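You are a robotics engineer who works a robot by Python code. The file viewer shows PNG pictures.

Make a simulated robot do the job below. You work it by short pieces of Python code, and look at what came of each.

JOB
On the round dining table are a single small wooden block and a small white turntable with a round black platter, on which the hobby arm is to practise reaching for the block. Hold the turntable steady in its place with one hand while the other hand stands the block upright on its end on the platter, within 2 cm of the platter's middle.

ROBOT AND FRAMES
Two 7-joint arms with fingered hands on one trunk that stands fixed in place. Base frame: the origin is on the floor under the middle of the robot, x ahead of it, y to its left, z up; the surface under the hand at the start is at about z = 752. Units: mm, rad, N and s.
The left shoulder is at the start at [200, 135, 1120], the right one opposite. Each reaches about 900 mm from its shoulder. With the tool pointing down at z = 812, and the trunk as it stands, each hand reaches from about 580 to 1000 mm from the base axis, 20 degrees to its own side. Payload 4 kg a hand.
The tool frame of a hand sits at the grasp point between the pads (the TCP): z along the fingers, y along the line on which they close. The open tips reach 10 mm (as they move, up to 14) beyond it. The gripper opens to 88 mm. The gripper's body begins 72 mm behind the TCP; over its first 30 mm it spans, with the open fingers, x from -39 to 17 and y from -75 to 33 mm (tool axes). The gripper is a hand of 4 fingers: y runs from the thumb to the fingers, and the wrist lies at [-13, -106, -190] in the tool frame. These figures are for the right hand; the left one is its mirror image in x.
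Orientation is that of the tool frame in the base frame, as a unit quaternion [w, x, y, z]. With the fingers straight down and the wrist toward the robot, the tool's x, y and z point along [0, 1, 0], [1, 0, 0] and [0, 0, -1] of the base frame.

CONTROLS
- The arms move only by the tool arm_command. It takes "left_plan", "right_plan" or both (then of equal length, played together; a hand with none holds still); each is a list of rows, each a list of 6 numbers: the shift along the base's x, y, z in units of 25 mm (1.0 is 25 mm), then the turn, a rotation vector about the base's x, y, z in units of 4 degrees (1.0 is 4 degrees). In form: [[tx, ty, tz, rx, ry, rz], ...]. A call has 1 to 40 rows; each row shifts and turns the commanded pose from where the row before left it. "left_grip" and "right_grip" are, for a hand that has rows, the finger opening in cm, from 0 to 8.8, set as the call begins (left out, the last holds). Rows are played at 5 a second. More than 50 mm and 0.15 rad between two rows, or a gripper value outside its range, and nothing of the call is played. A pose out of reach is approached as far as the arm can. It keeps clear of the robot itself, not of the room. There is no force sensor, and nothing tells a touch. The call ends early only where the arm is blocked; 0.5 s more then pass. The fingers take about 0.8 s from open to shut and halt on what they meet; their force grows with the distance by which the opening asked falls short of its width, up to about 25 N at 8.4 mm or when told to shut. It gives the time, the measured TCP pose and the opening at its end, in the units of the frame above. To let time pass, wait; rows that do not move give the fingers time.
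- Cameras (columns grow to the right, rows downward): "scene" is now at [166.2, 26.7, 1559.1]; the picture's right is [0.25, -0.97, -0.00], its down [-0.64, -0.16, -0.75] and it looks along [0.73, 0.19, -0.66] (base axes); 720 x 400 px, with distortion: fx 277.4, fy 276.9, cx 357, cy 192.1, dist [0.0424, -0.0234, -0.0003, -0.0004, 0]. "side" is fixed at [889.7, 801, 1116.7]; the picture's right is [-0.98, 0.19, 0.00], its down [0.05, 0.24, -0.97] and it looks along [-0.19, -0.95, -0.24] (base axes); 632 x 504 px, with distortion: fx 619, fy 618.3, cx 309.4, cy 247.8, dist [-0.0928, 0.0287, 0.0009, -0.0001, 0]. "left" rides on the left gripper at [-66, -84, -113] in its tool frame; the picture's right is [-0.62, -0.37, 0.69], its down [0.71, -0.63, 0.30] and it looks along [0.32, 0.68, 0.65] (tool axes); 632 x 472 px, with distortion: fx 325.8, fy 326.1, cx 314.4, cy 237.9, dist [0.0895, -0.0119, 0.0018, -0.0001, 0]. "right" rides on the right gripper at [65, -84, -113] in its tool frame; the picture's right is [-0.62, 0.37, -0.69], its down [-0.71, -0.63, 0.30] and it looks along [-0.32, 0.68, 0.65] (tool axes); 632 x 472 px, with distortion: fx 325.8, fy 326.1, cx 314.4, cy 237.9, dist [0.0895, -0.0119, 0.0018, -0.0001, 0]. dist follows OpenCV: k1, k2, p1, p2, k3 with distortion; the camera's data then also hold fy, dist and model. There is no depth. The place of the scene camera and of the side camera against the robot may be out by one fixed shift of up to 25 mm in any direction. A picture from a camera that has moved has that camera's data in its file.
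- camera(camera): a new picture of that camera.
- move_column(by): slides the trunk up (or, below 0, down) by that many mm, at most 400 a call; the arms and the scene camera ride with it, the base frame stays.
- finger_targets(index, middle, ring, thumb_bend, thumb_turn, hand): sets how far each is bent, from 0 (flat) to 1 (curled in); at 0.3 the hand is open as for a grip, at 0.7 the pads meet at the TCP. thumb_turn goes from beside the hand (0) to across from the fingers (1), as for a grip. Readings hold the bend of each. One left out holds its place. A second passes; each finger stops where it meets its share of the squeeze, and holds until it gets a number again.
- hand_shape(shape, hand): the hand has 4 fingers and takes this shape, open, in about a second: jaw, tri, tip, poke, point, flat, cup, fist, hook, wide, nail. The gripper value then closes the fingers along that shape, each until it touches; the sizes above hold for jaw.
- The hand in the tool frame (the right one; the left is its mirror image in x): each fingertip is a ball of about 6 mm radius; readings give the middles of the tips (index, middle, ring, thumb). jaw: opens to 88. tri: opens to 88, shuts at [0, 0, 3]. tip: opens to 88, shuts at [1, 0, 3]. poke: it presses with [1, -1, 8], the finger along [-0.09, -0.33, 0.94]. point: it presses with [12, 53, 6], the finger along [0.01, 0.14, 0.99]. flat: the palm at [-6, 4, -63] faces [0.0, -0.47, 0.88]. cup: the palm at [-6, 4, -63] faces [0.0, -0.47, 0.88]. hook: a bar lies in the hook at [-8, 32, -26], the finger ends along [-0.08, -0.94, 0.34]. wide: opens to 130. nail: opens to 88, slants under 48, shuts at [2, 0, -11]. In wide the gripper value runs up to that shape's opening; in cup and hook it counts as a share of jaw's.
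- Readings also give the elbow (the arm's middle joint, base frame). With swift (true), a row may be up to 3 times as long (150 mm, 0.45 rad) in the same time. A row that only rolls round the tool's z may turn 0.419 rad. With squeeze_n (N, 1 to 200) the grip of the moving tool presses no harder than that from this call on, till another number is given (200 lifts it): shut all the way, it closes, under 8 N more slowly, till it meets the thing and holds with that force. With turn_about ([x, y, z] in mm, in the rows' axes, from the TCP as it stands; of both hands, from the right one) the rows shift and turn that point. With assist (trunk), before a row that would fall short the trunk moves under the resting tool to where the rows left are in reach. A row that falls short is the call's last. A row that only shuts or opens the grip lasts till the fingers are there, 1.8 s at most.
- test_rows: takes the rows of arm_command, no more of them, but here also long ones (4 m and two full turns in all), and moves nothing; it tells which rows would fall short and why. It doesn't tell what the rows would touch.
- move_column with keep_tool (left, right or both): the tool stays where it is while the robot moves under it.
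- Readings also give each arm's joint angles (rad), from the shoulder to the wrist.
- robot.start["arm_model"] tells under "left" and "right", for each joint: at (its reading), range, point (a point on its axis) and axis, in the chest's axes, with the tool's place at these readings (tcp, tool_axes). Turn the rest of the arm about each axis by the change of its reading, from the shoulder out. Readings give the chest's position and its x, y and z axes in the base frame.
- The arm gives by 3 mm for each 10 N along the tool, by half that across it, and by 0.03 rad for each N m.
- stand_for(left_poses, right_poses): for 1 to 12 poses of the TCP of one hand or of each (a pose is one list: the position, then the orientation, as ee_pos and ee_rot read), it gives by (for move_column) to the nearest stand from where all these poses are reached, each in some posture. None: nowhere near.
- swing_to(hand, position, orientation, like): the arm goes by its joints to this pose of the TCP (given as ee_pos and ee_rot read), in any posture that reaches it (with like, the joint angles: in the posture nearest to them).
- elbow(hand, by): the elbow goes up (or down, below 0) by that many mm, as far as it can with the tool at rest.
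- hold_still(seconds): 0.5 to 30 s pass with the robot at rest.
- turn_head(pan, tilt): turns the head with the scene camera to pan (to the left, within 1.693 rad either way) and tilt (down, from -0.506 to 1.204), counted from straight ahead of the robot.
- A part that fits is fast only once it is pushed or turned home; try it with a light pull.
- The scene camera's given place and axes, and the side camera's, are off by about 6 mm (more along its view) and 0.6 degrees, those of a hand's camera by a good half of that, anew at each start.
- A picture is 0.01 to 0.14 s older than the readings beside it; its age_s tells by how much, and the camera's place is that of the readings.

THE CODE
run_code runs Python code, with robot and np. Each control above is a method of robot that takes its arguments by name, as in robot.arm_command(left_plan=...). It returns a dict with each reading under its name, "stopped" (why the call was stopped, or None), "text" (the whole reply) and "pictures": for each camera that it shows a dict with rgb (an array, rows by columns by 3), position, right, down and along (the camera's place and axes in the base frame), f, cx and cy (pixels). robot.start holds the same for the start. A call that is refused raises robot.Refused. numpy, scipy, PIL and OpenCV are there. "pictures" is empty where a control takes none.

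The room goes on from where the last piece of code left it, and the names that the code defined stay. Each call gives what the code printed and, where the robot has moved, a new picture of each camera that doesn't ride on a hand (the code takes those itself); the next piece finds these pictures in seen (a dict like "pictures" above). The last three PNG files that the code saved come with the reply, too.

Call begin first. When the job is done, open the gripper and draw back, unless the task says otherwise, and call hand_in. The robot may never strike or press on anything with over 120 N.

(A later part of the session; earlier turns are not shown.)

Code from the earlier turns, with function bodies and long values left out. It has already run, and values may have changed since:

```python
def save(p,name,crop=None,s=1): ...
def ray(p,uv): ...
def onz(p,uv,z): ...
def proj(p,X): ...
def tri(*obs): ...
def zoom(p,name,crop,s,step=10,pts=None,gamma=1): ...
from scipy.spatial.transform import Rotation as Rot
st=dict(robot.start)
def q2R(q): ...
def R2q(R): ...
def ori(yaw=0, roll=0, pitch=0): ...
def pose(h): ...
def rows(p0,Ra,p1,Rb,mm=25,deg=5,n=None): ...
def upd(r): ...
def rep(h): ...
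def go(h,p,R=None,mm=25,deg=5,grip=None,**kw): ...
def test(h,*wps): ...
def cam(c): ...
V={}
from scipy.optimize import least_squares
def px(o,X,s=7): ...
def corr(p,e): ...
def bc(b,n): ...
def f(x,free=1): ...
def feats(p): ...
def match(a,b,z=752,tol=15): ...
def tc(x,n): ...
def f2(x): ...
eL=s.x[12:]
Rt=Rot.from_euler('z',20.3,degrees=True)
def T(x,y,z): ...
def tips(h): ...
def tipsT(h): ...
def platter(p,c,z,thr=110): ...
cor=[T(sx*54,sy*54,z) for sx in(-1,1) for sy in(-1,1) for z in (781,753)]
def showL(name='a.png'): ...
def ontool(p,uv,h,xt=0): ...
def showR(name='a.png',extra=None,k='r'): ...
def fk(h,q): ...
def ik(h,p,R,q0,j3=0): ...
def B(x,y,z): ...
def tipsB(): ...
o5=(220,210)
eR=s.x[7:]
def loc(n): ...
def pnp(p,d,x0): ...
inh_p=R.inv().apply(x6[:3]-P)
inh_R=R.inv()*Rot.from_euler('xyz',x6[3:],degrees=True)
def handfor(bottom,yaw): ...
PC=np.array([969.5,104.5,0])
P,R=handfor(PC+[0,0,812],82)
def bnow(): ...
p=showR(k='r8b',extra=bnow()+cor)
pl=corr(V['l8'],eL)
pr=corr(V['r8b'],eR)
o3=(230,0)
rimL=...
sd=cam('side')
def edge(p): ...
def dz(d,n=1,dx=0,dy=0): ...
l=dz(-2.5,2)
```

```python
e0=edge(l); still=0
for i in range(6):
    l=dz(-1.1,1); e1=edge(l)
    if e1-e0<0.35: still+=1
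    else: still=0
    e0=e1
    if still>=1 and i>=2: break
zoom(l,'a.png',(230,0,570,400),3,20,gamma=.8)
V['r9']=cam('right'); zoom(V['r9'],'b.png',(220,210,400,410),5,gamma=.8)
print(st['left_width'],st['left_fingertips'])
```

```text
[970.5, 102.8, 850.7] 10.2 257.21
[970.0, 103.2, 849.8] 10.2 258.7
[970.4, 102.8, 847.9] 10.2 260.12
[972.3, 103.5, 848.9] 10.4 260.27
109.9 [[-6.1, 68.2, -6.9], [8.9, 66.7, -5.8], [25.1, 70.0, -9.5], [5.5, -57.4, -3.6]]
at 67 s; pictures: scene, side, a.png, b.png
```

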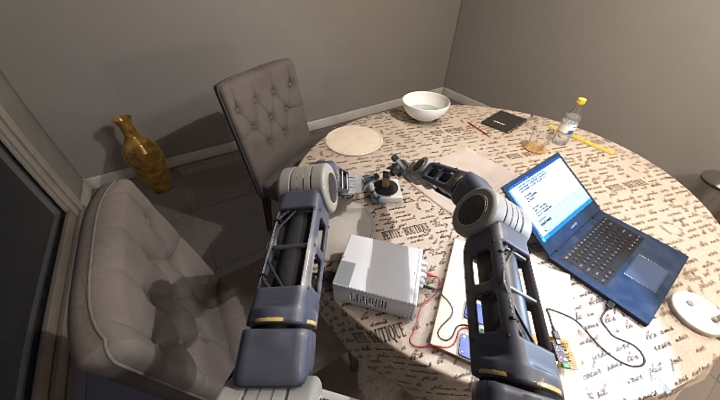

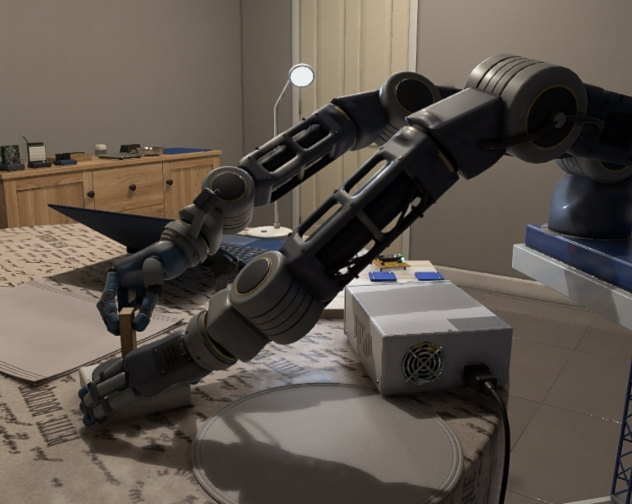

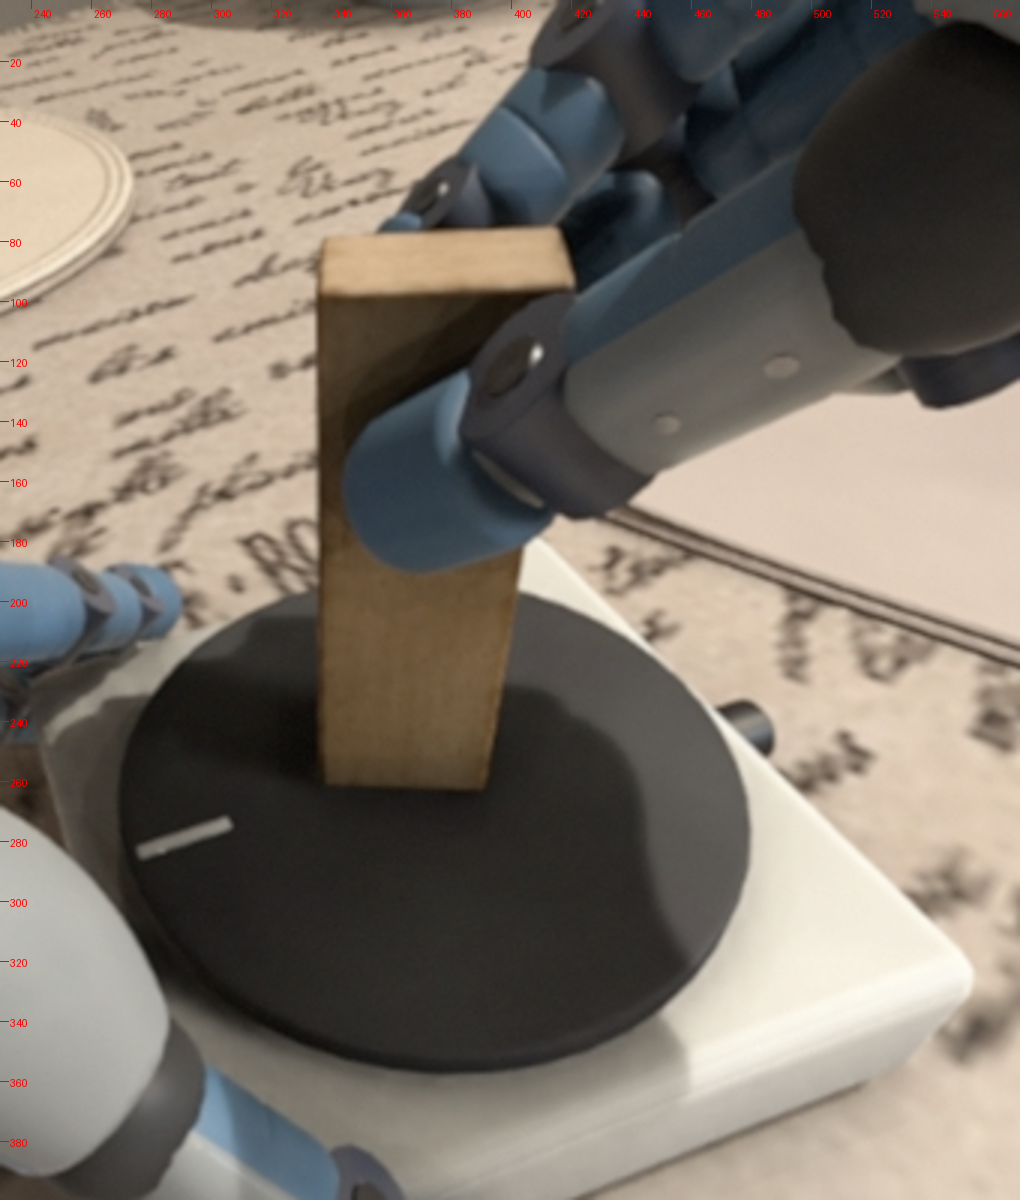

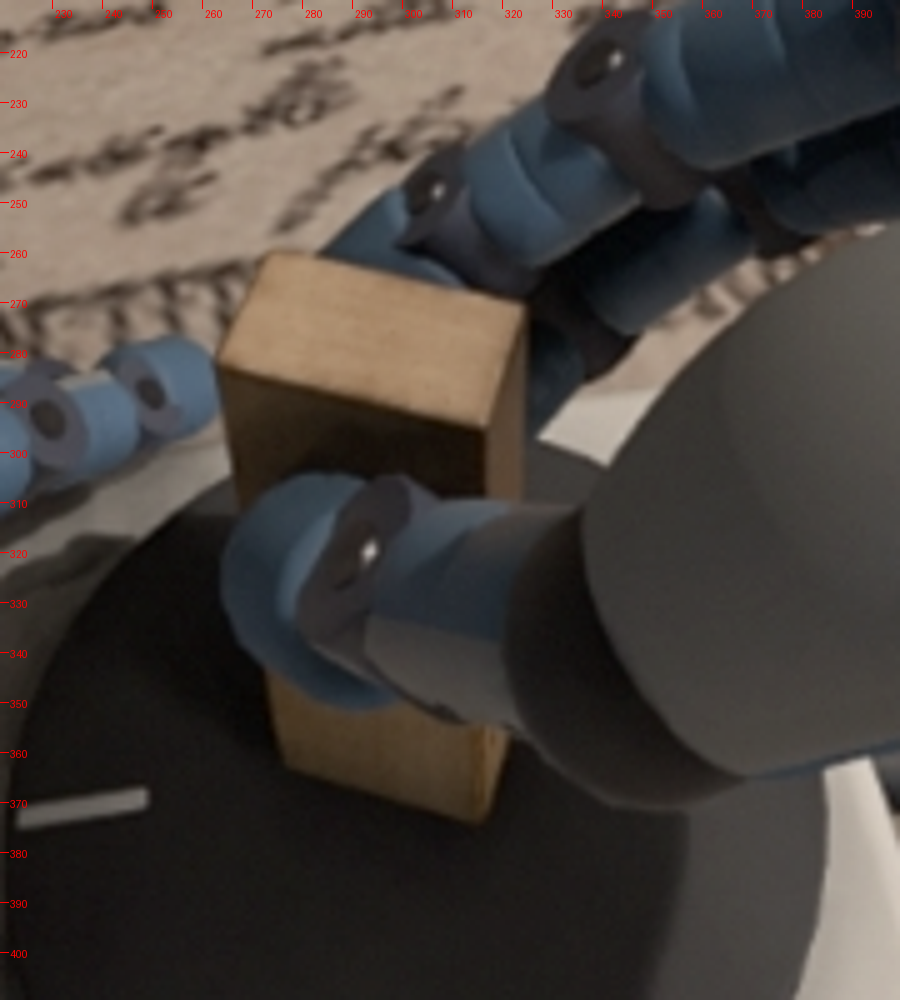

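```python
pr=corr(V['r9'],eR); pl=corr(l,eL); Z={}
for n,a,b in [('mo',(17,821),(138,852)),('mi',(148,797),(231,823)),('Ab',(286,766),(326,785)),('Db',(483,825),(484,790))]:
    Z[n]=tri((pr,px(o5,a,5)),(pl,px(o3,b,3)))[0]; print(n,Z[n])
gap=(Z['Ab'][2]+Z['Db'][2]-Z['mo'][2]-Z['mi'][2])/2; print('gap',gap)
if gap<1.2:
    upd(robot.arm_command(right_plan=[[0]*6]*2,right_grip=1.9)); print(st['right_width'])
    upd(robot.arm_command(right_plan=[[0]*6]*3,right_grip=4.5)); print(st['right_width'])
    l=cam('left'); print(edge(l))
    zoom(l,'a.png',(230,0,570,400),3,20,gamma=.8)
    V['r10']=cam('right'); zoom(V['r10'],'b.png',(120,160,480,472),3,gamma=.8)
    print(tipsT('right'))
```

```text
mo [951.5 144.3 796.5]
mi [956.3 131.4 795.5]
Ab [961.7 117.3 796.1]
Db [959.   94.9 796.1]
gap 0.10000000000002274
17.6
42.6
Traceback (most recent call last):
  File "code29", line 9, in <module>
    l=cam('left'); print(edge(l))
                         ~~~~^^^
  File "code27", line 5, in edge
    i=np.max(np.nonzero(w>th)[0]); return round(200+i+(w[i]-th)/(w[i]-w[i+1]),2)
                                                                      ~^^^^^
IndexError: index 120 is out of bounds for axis 0 with size 120
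at 70 s; pictures: scene, side
```

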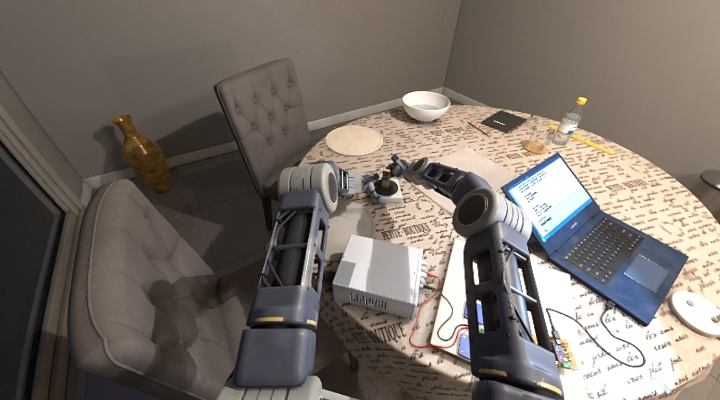

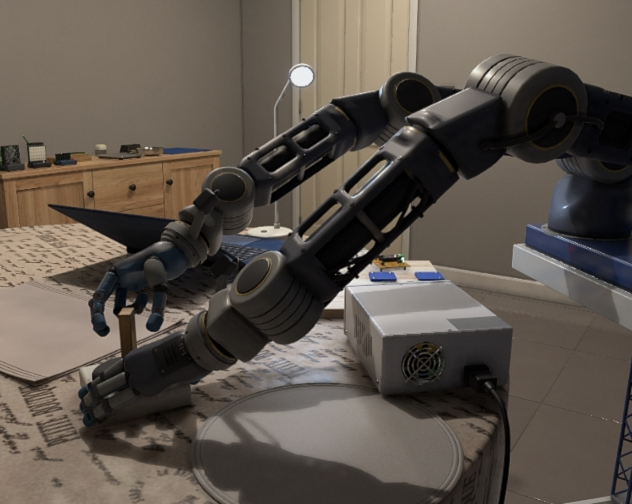

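```python
zoom(cam('left'),'a.png',(230,0,570,400),3,20,gamma=.8)
P,R=pose('right'); zt=R.as_matrix()[:,2]
go('right',P-zt*45+[0,0,15],mm=8)
go('right',[880,-20,950],mm=20)
V['r11']=cam('right'); save(V['r11'],'b.png',s=2)
V['l11']=cam('left'); zoom(V['l11'],'c.png',(230,0,570,400),3,20,gamma=.8)
```

```text
right t 72.2 pos [966.   70.1 890.8] y [ 0.982 -0.188 -0.025] z [ 0.123  0.735 -0.667] w 42.6 stop None j [0.131, 1.227, 0.618, 0.948, 0.169, 0.211, 0.185] elbow [549.6, -157.1, 1121.9]
right t 74.1 pos [877.1 -20.5 950.7] y [ 0.982 -0.188 -0.025] z [ 0.123  0.735 -0.667] w 42.6 stop None j [0.524, 0.972, 0.841, 1.496, 0.161, 0.084, 0.093] elbow [482.4, -268.0, 1214.1]
at 74 s; pictures: scene, side, a.png, b.png, c.png
```

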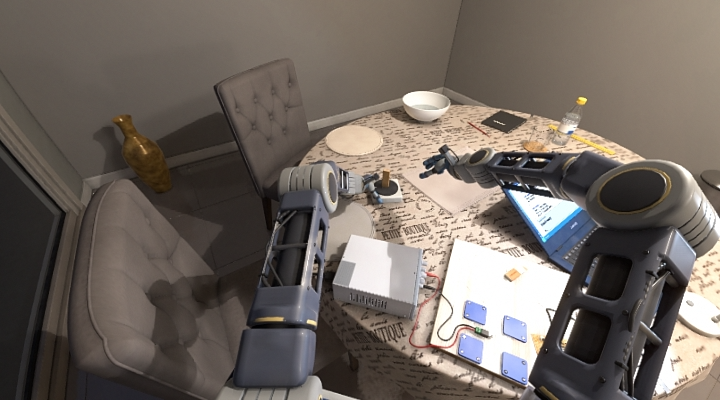

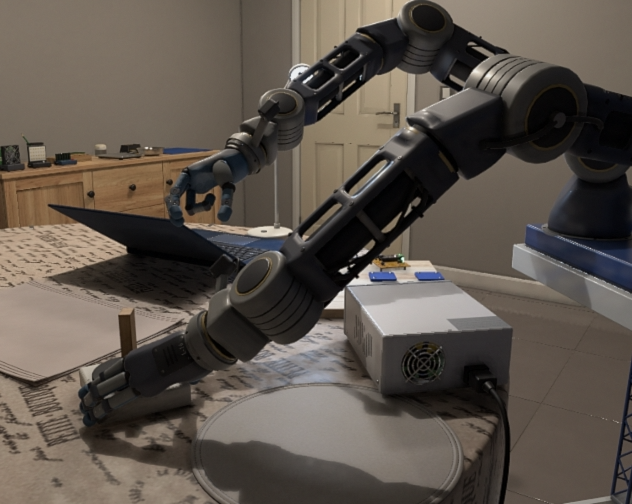

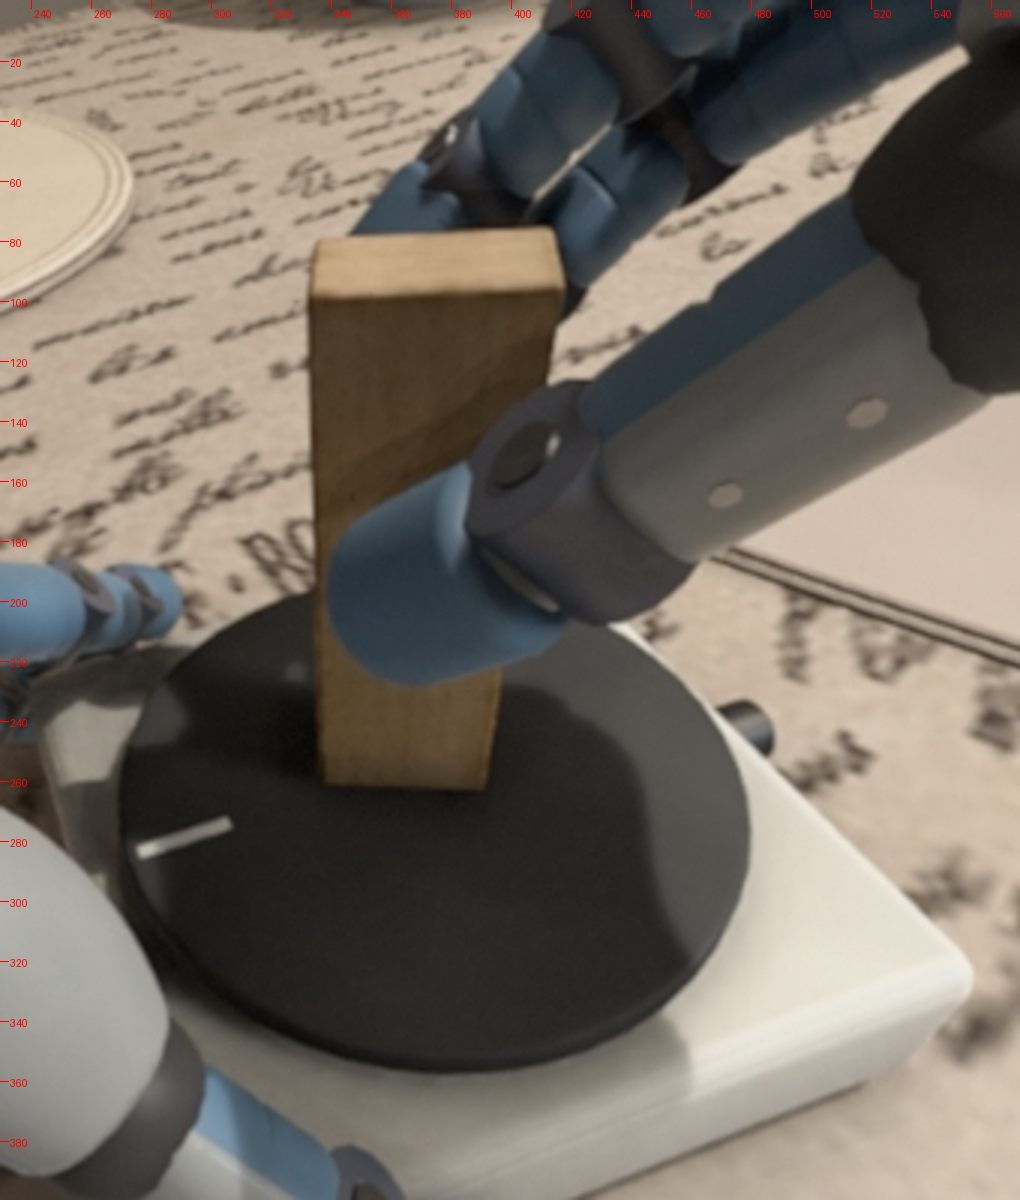

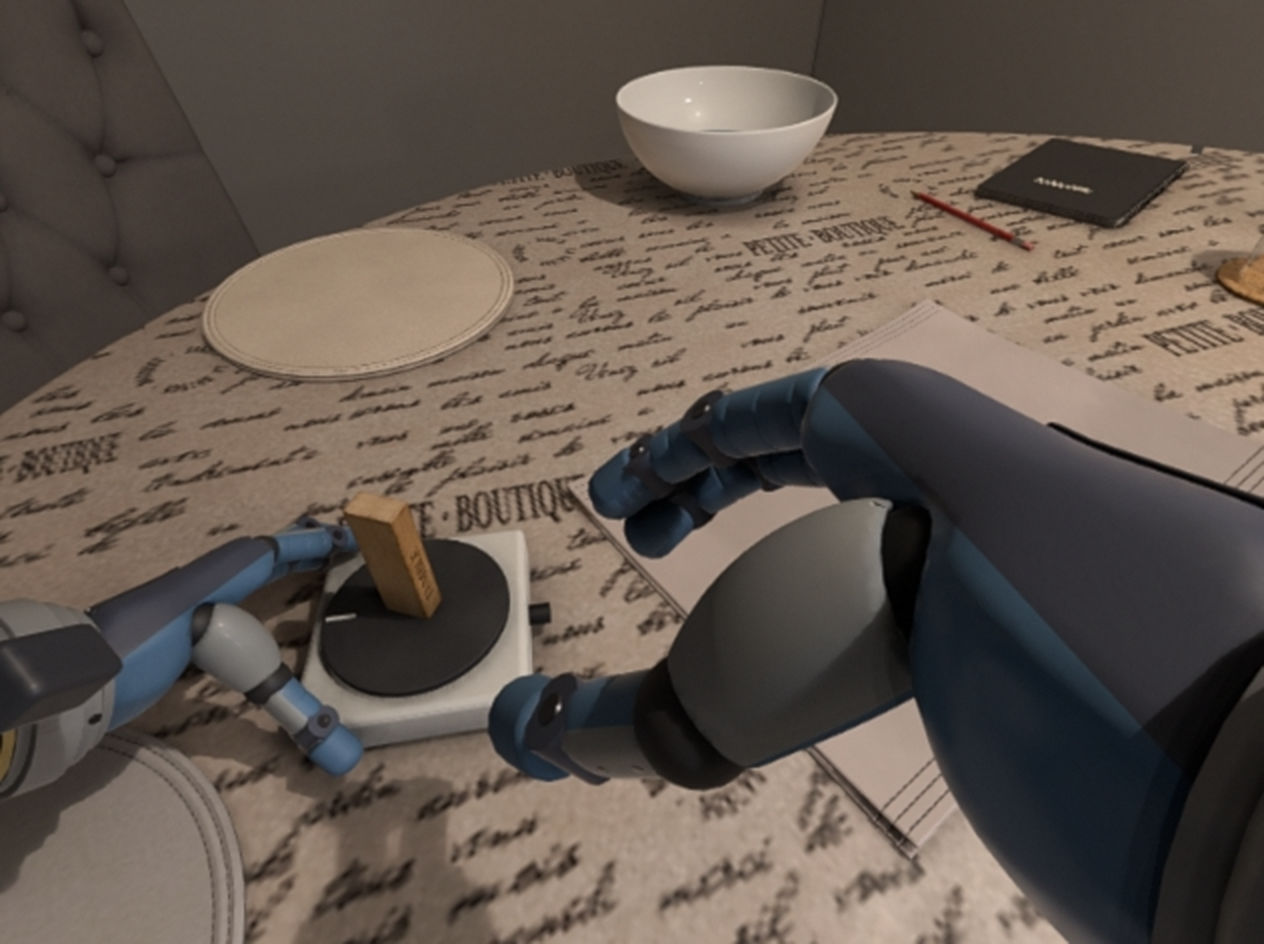

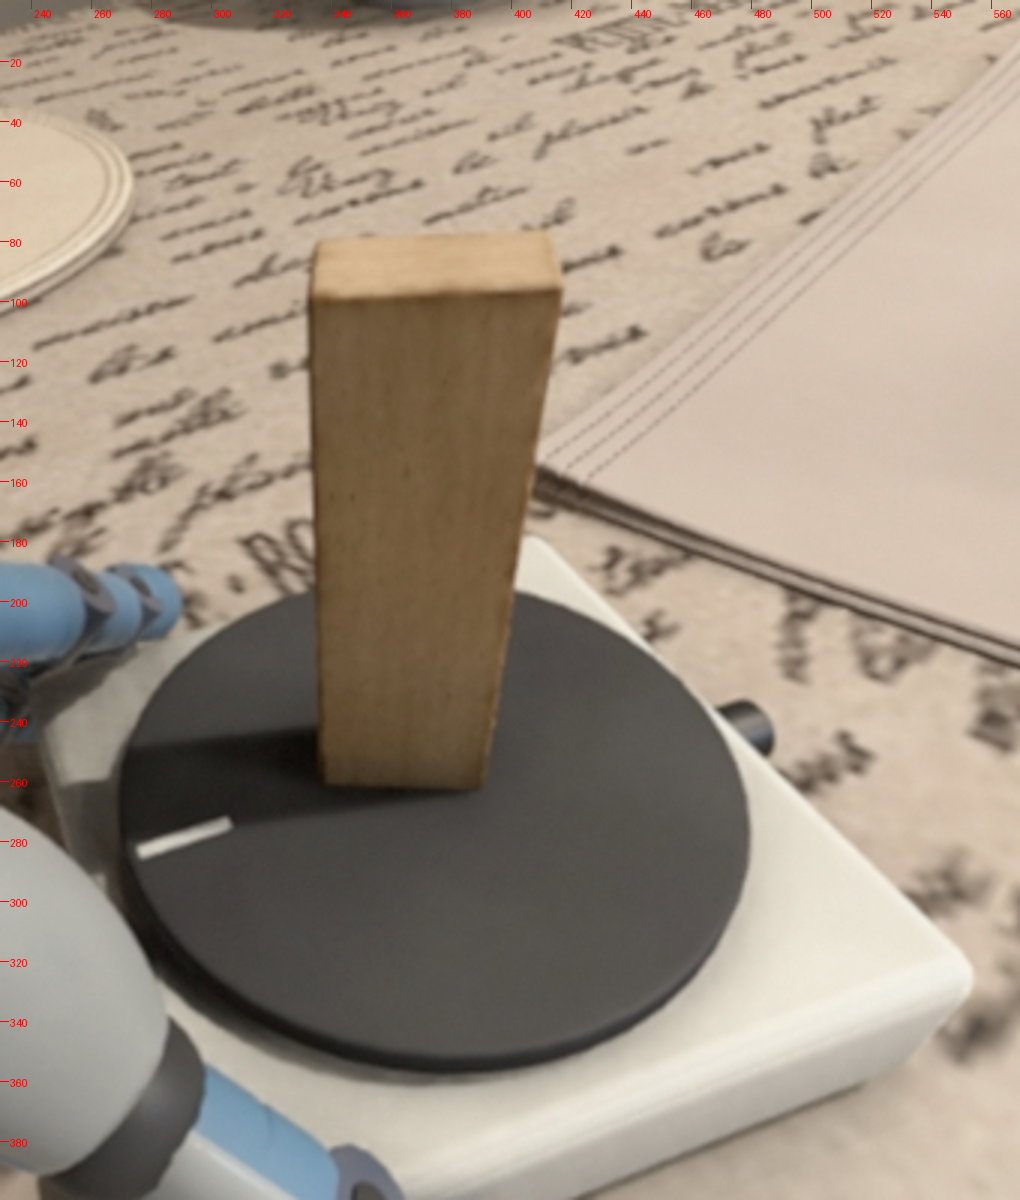

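```python
for sq in (7,3):
    upd(robot.arm_command(left_plan=[[0]*6]*2,squeeze_n=sq)); rep('left'); print(tipsT('left'))
upd(robot.arm_command(left_plan=[[0]*6]*4,left_grip=13)); rep('left'); print(tipsT('left'))
save(cam('left'),'a.png',s=1.6); zoom(cam('right'),'b.png',(60,220,320,420),4,20)
```

```text
left t 74.6 pos [954.4 124.7 774.6] y [ 0.937  0.348 -0.025] z [ 0.221 -0.647 -0.73 ] w 110.1 stop None j [0.236, 1.283, 0.208, 1.052, 1.504, 0.314, -1.0] elbow [546.0, 208.6, 1098.2]
[[ 61.   25.  782. ]
 [ 60.3  35.5 771.1]
 [ 63.4  49.9 762.7]
 [-63.6  29.9 775.3]]
left t 75.4 pos [954.8 124.3 773.2] y [ 0.937  0.348 -0.021] z [ 0.223 -0.646 -0.73 ] w 110.9 stop None j [0.237, 1.285, 0.211, 1.052, 1.51, 0.311, -1.011] elbow [549.5, 214.7, 1098.1]
[[ 61.9  24.8 781.6]
 [ 61.8  34.4 769.7]
 [ 63.6  49.3 761.5]
 [-63.7  28.6 775.8]]
left t 76.7 pos [954.5 124.1 771. ] y [ 0.938  0.345 -0.021] z [ 0.221 -0.646 -0.731] w 130.2 stop None j [0.237, 1.292, 0.211, 1.047, 1.51, 0.311, -1.016] elbow [548.7, 209.1, 1094.0]
[[ 65.7  30.9 783.7]
 [ 65.9  39.3 772.1]
 [ 65.5  51.3 764.6]
 [-77.2  33.7 783.2]]
at 77 s; pictures: scene, side, a.png, b.png
```

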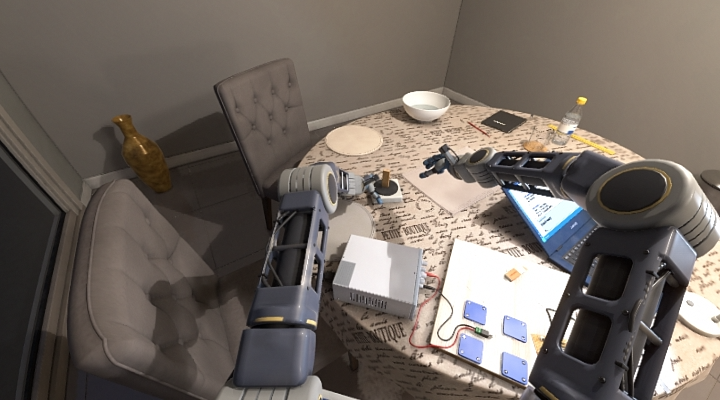

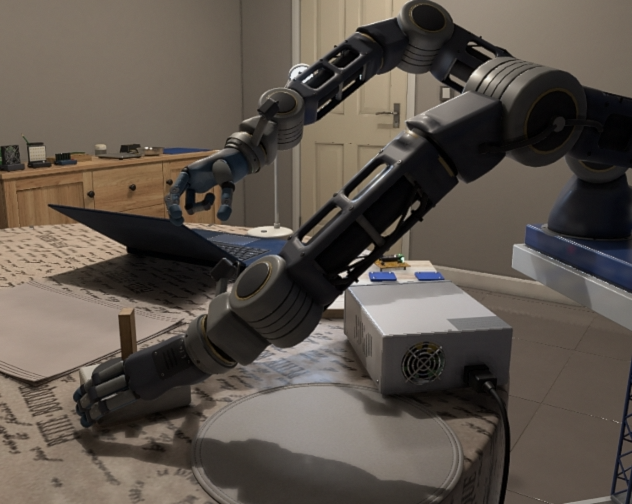

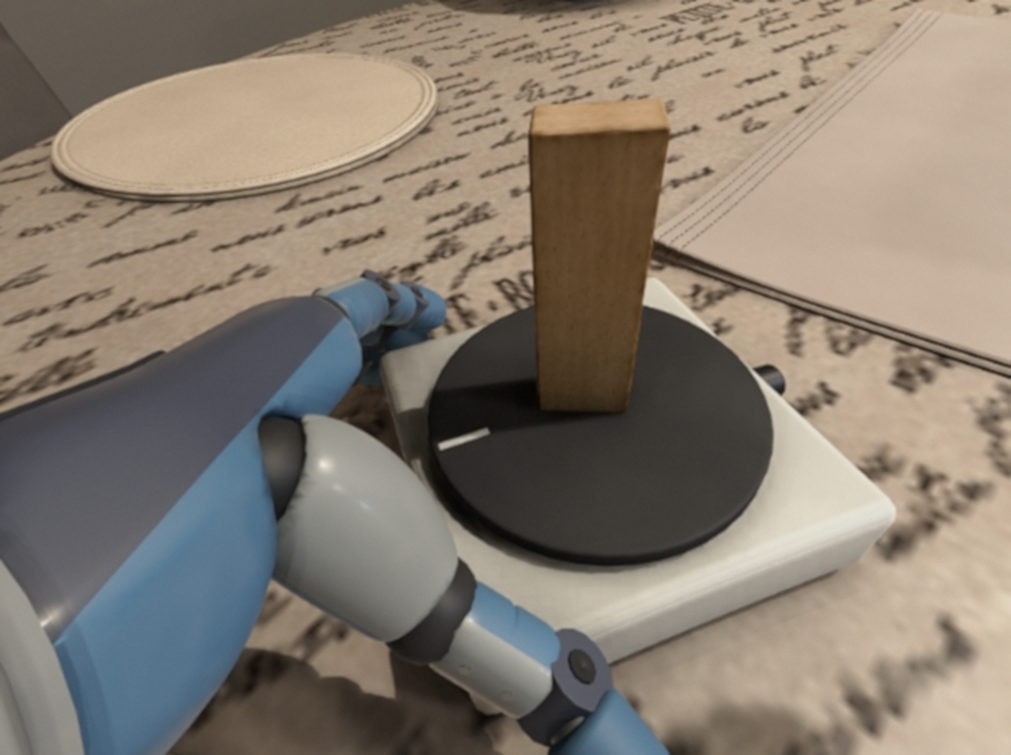

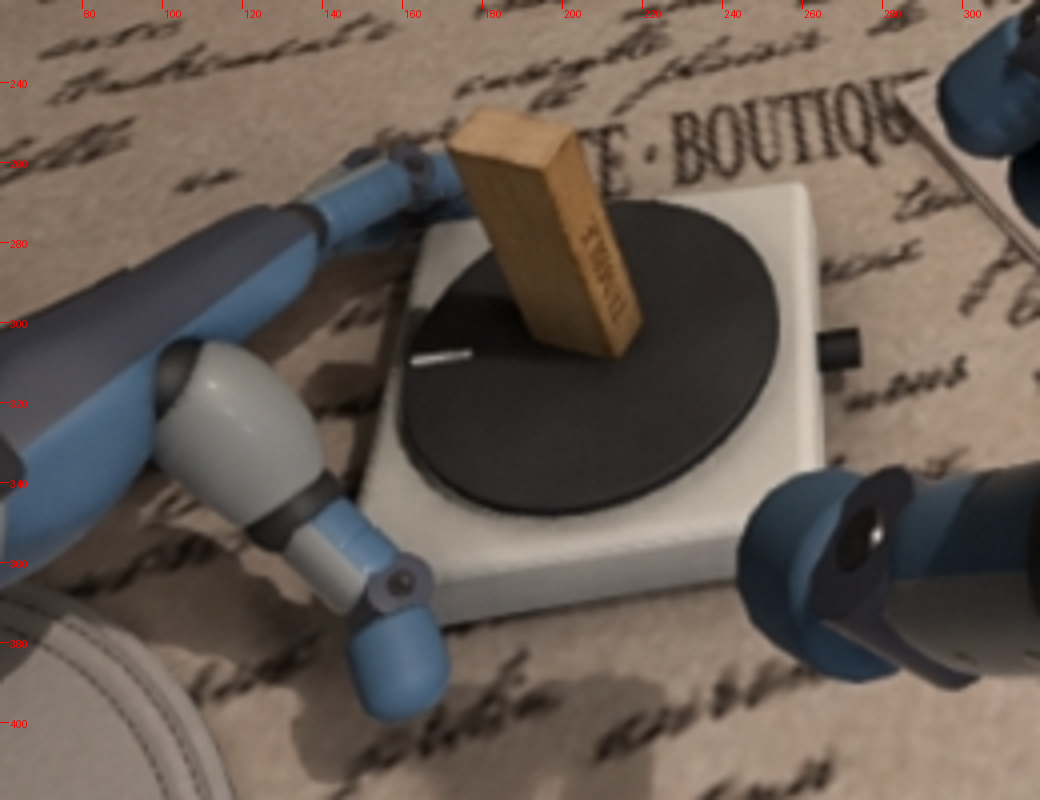

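```python
P,R=pose('left')
go('left',P+Rt.apply([2,25,28]),mm=5)
go('left',T(-30,130,900),mm=18)
upd(robot.arm_command(right_plan=[[0]*6]*2,right_grip=8.8))
upd(robot.hold_still(seconds=3))
V['lf']=cam('left'); V['rf']=cam('right')
c=proj(corr(V['lf'],eL),PC+[0,0,800])[0].astype(int); crl=(c[0]-110,c[1]-120,c[0]+110,c[1]+100); print(crl)
zoom(V['lf'],'a.png',crl,4,20,gamma=.8); zoom(V['rf'],'b.png',(60,220,320,420),4,20,gamma=.8)
```

```text
left t 78.8 pos [947.1 148.3 797.6] y [ 0.938  0.346 -0.023] z [ 0.222 -0.648 -0.729] w 129.7 stop None j [0.271, 1.222, 0.188, 1.105, 1.47, 0.351, -0.972] elbow [537.6, 222.0, 1118.4]
left t 80.7 pos [897.6 214.2 901.9] y [ 0.938  0.347 -0.021] z [ 0.223 -0.647 -0.729] w 129.7 stop None j [0.391, 0.935, 0.145, 1.354, 1.375, 0.469, -0.892] elbow [491.1, 249.5, 1213.6]
(np.int64(350), np.int64(166), np.int64(570), np.int64(386))
at 89 s; pictures: scene, side, a.png, b.png
```

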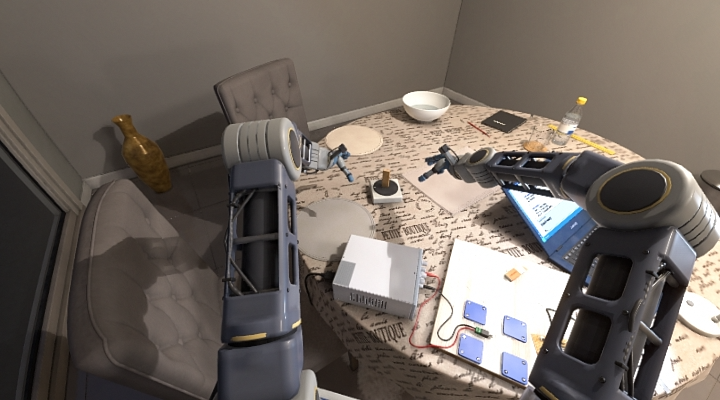

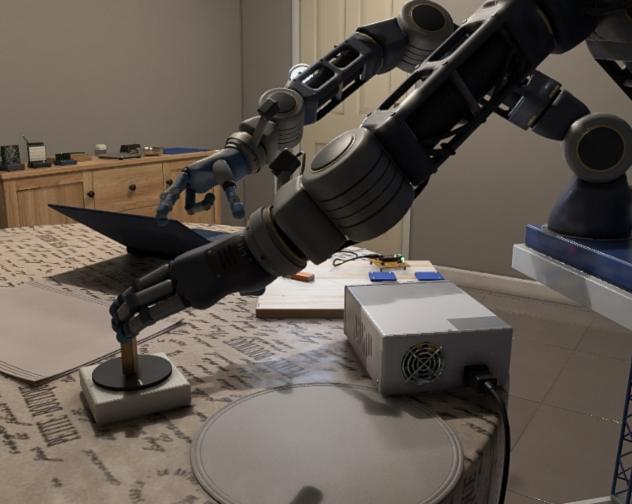

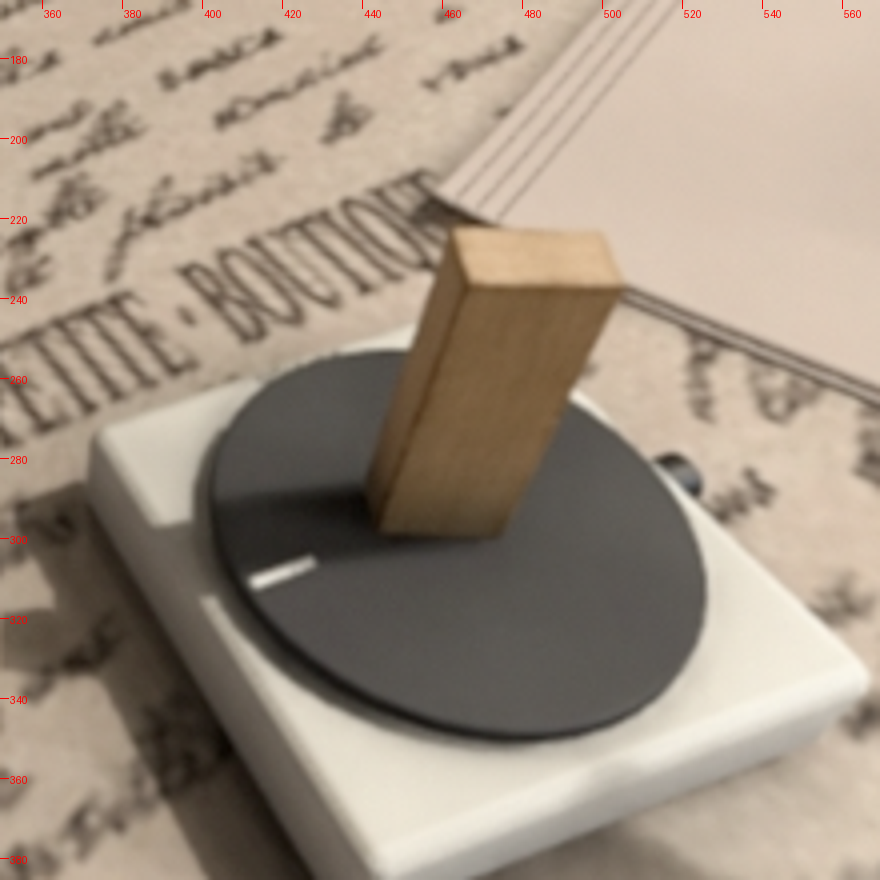

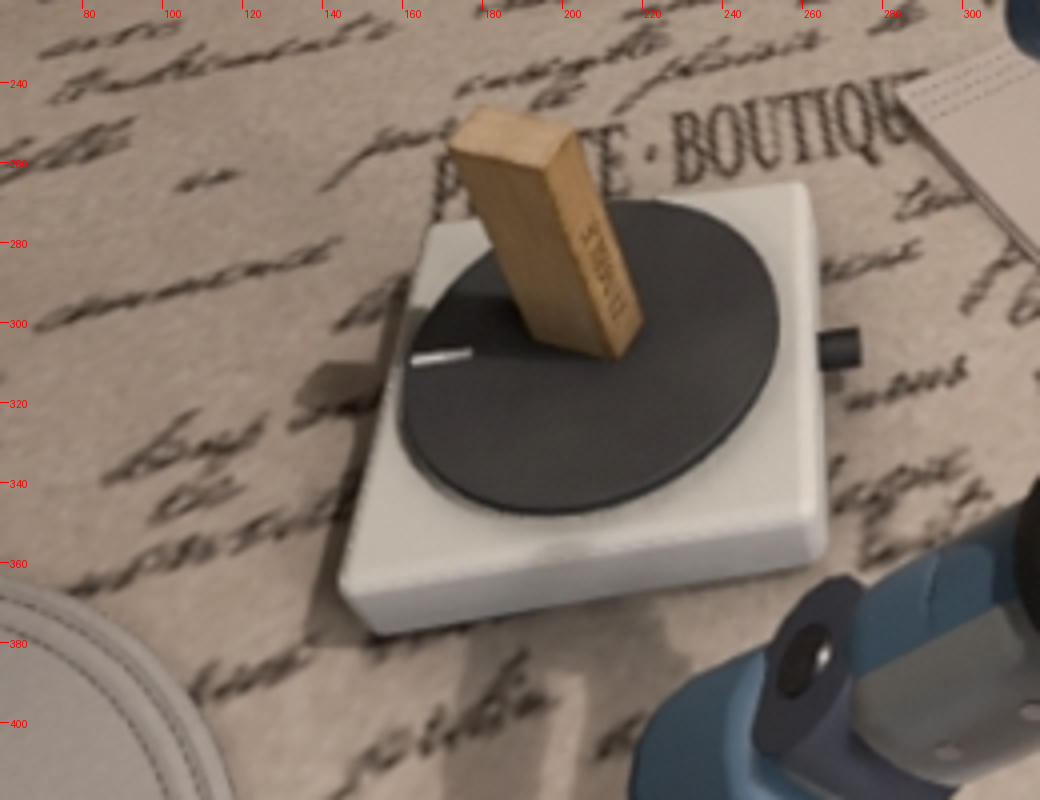

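```python
for k,e,o,rim,d1,d2 in [('lf',eL,(350,166),[(211,480),(250,400),(370,351),(600,420),(680,500),(707,590),(660,690),(530,734),(400,710),(290,628)],(364,484),(503,538)),
  ('rf',eR,(60,220),[(404,390),(430,315),(480,260),(650,199),(740,230),(779,310),(740,415),(650,485),(540,510),(440,475)],(533,340),(645,322))]:
    p=corr(V[k],e); W=np.array([onz(p,px(o,u,4),790)[:2] for u in rim])
    a=least_squares(lambda y:np.linalg.norm(W-y[:2],axis=1)-y[2],[969,104,47]).x
    b=(onz(p,px(o,d1,4),790)+onz(p,px(o,d2,4),790))[:2]/2
    print(k,'platter',a.round(1),'block',b.round(1),'offset',np.linalg.norm(a[:2]-b).round(1))
```

```text
lf platter [968.1 102.4  46.4] block [969.8 104.7] offset 2.8
rf platter [966.7 101.6  46.3] block [968.5 104.8] offset 3.7
at 89 s; pictures: none, as the robot has not moved
```

Request:
hand_in()

```text
Handed in.
```

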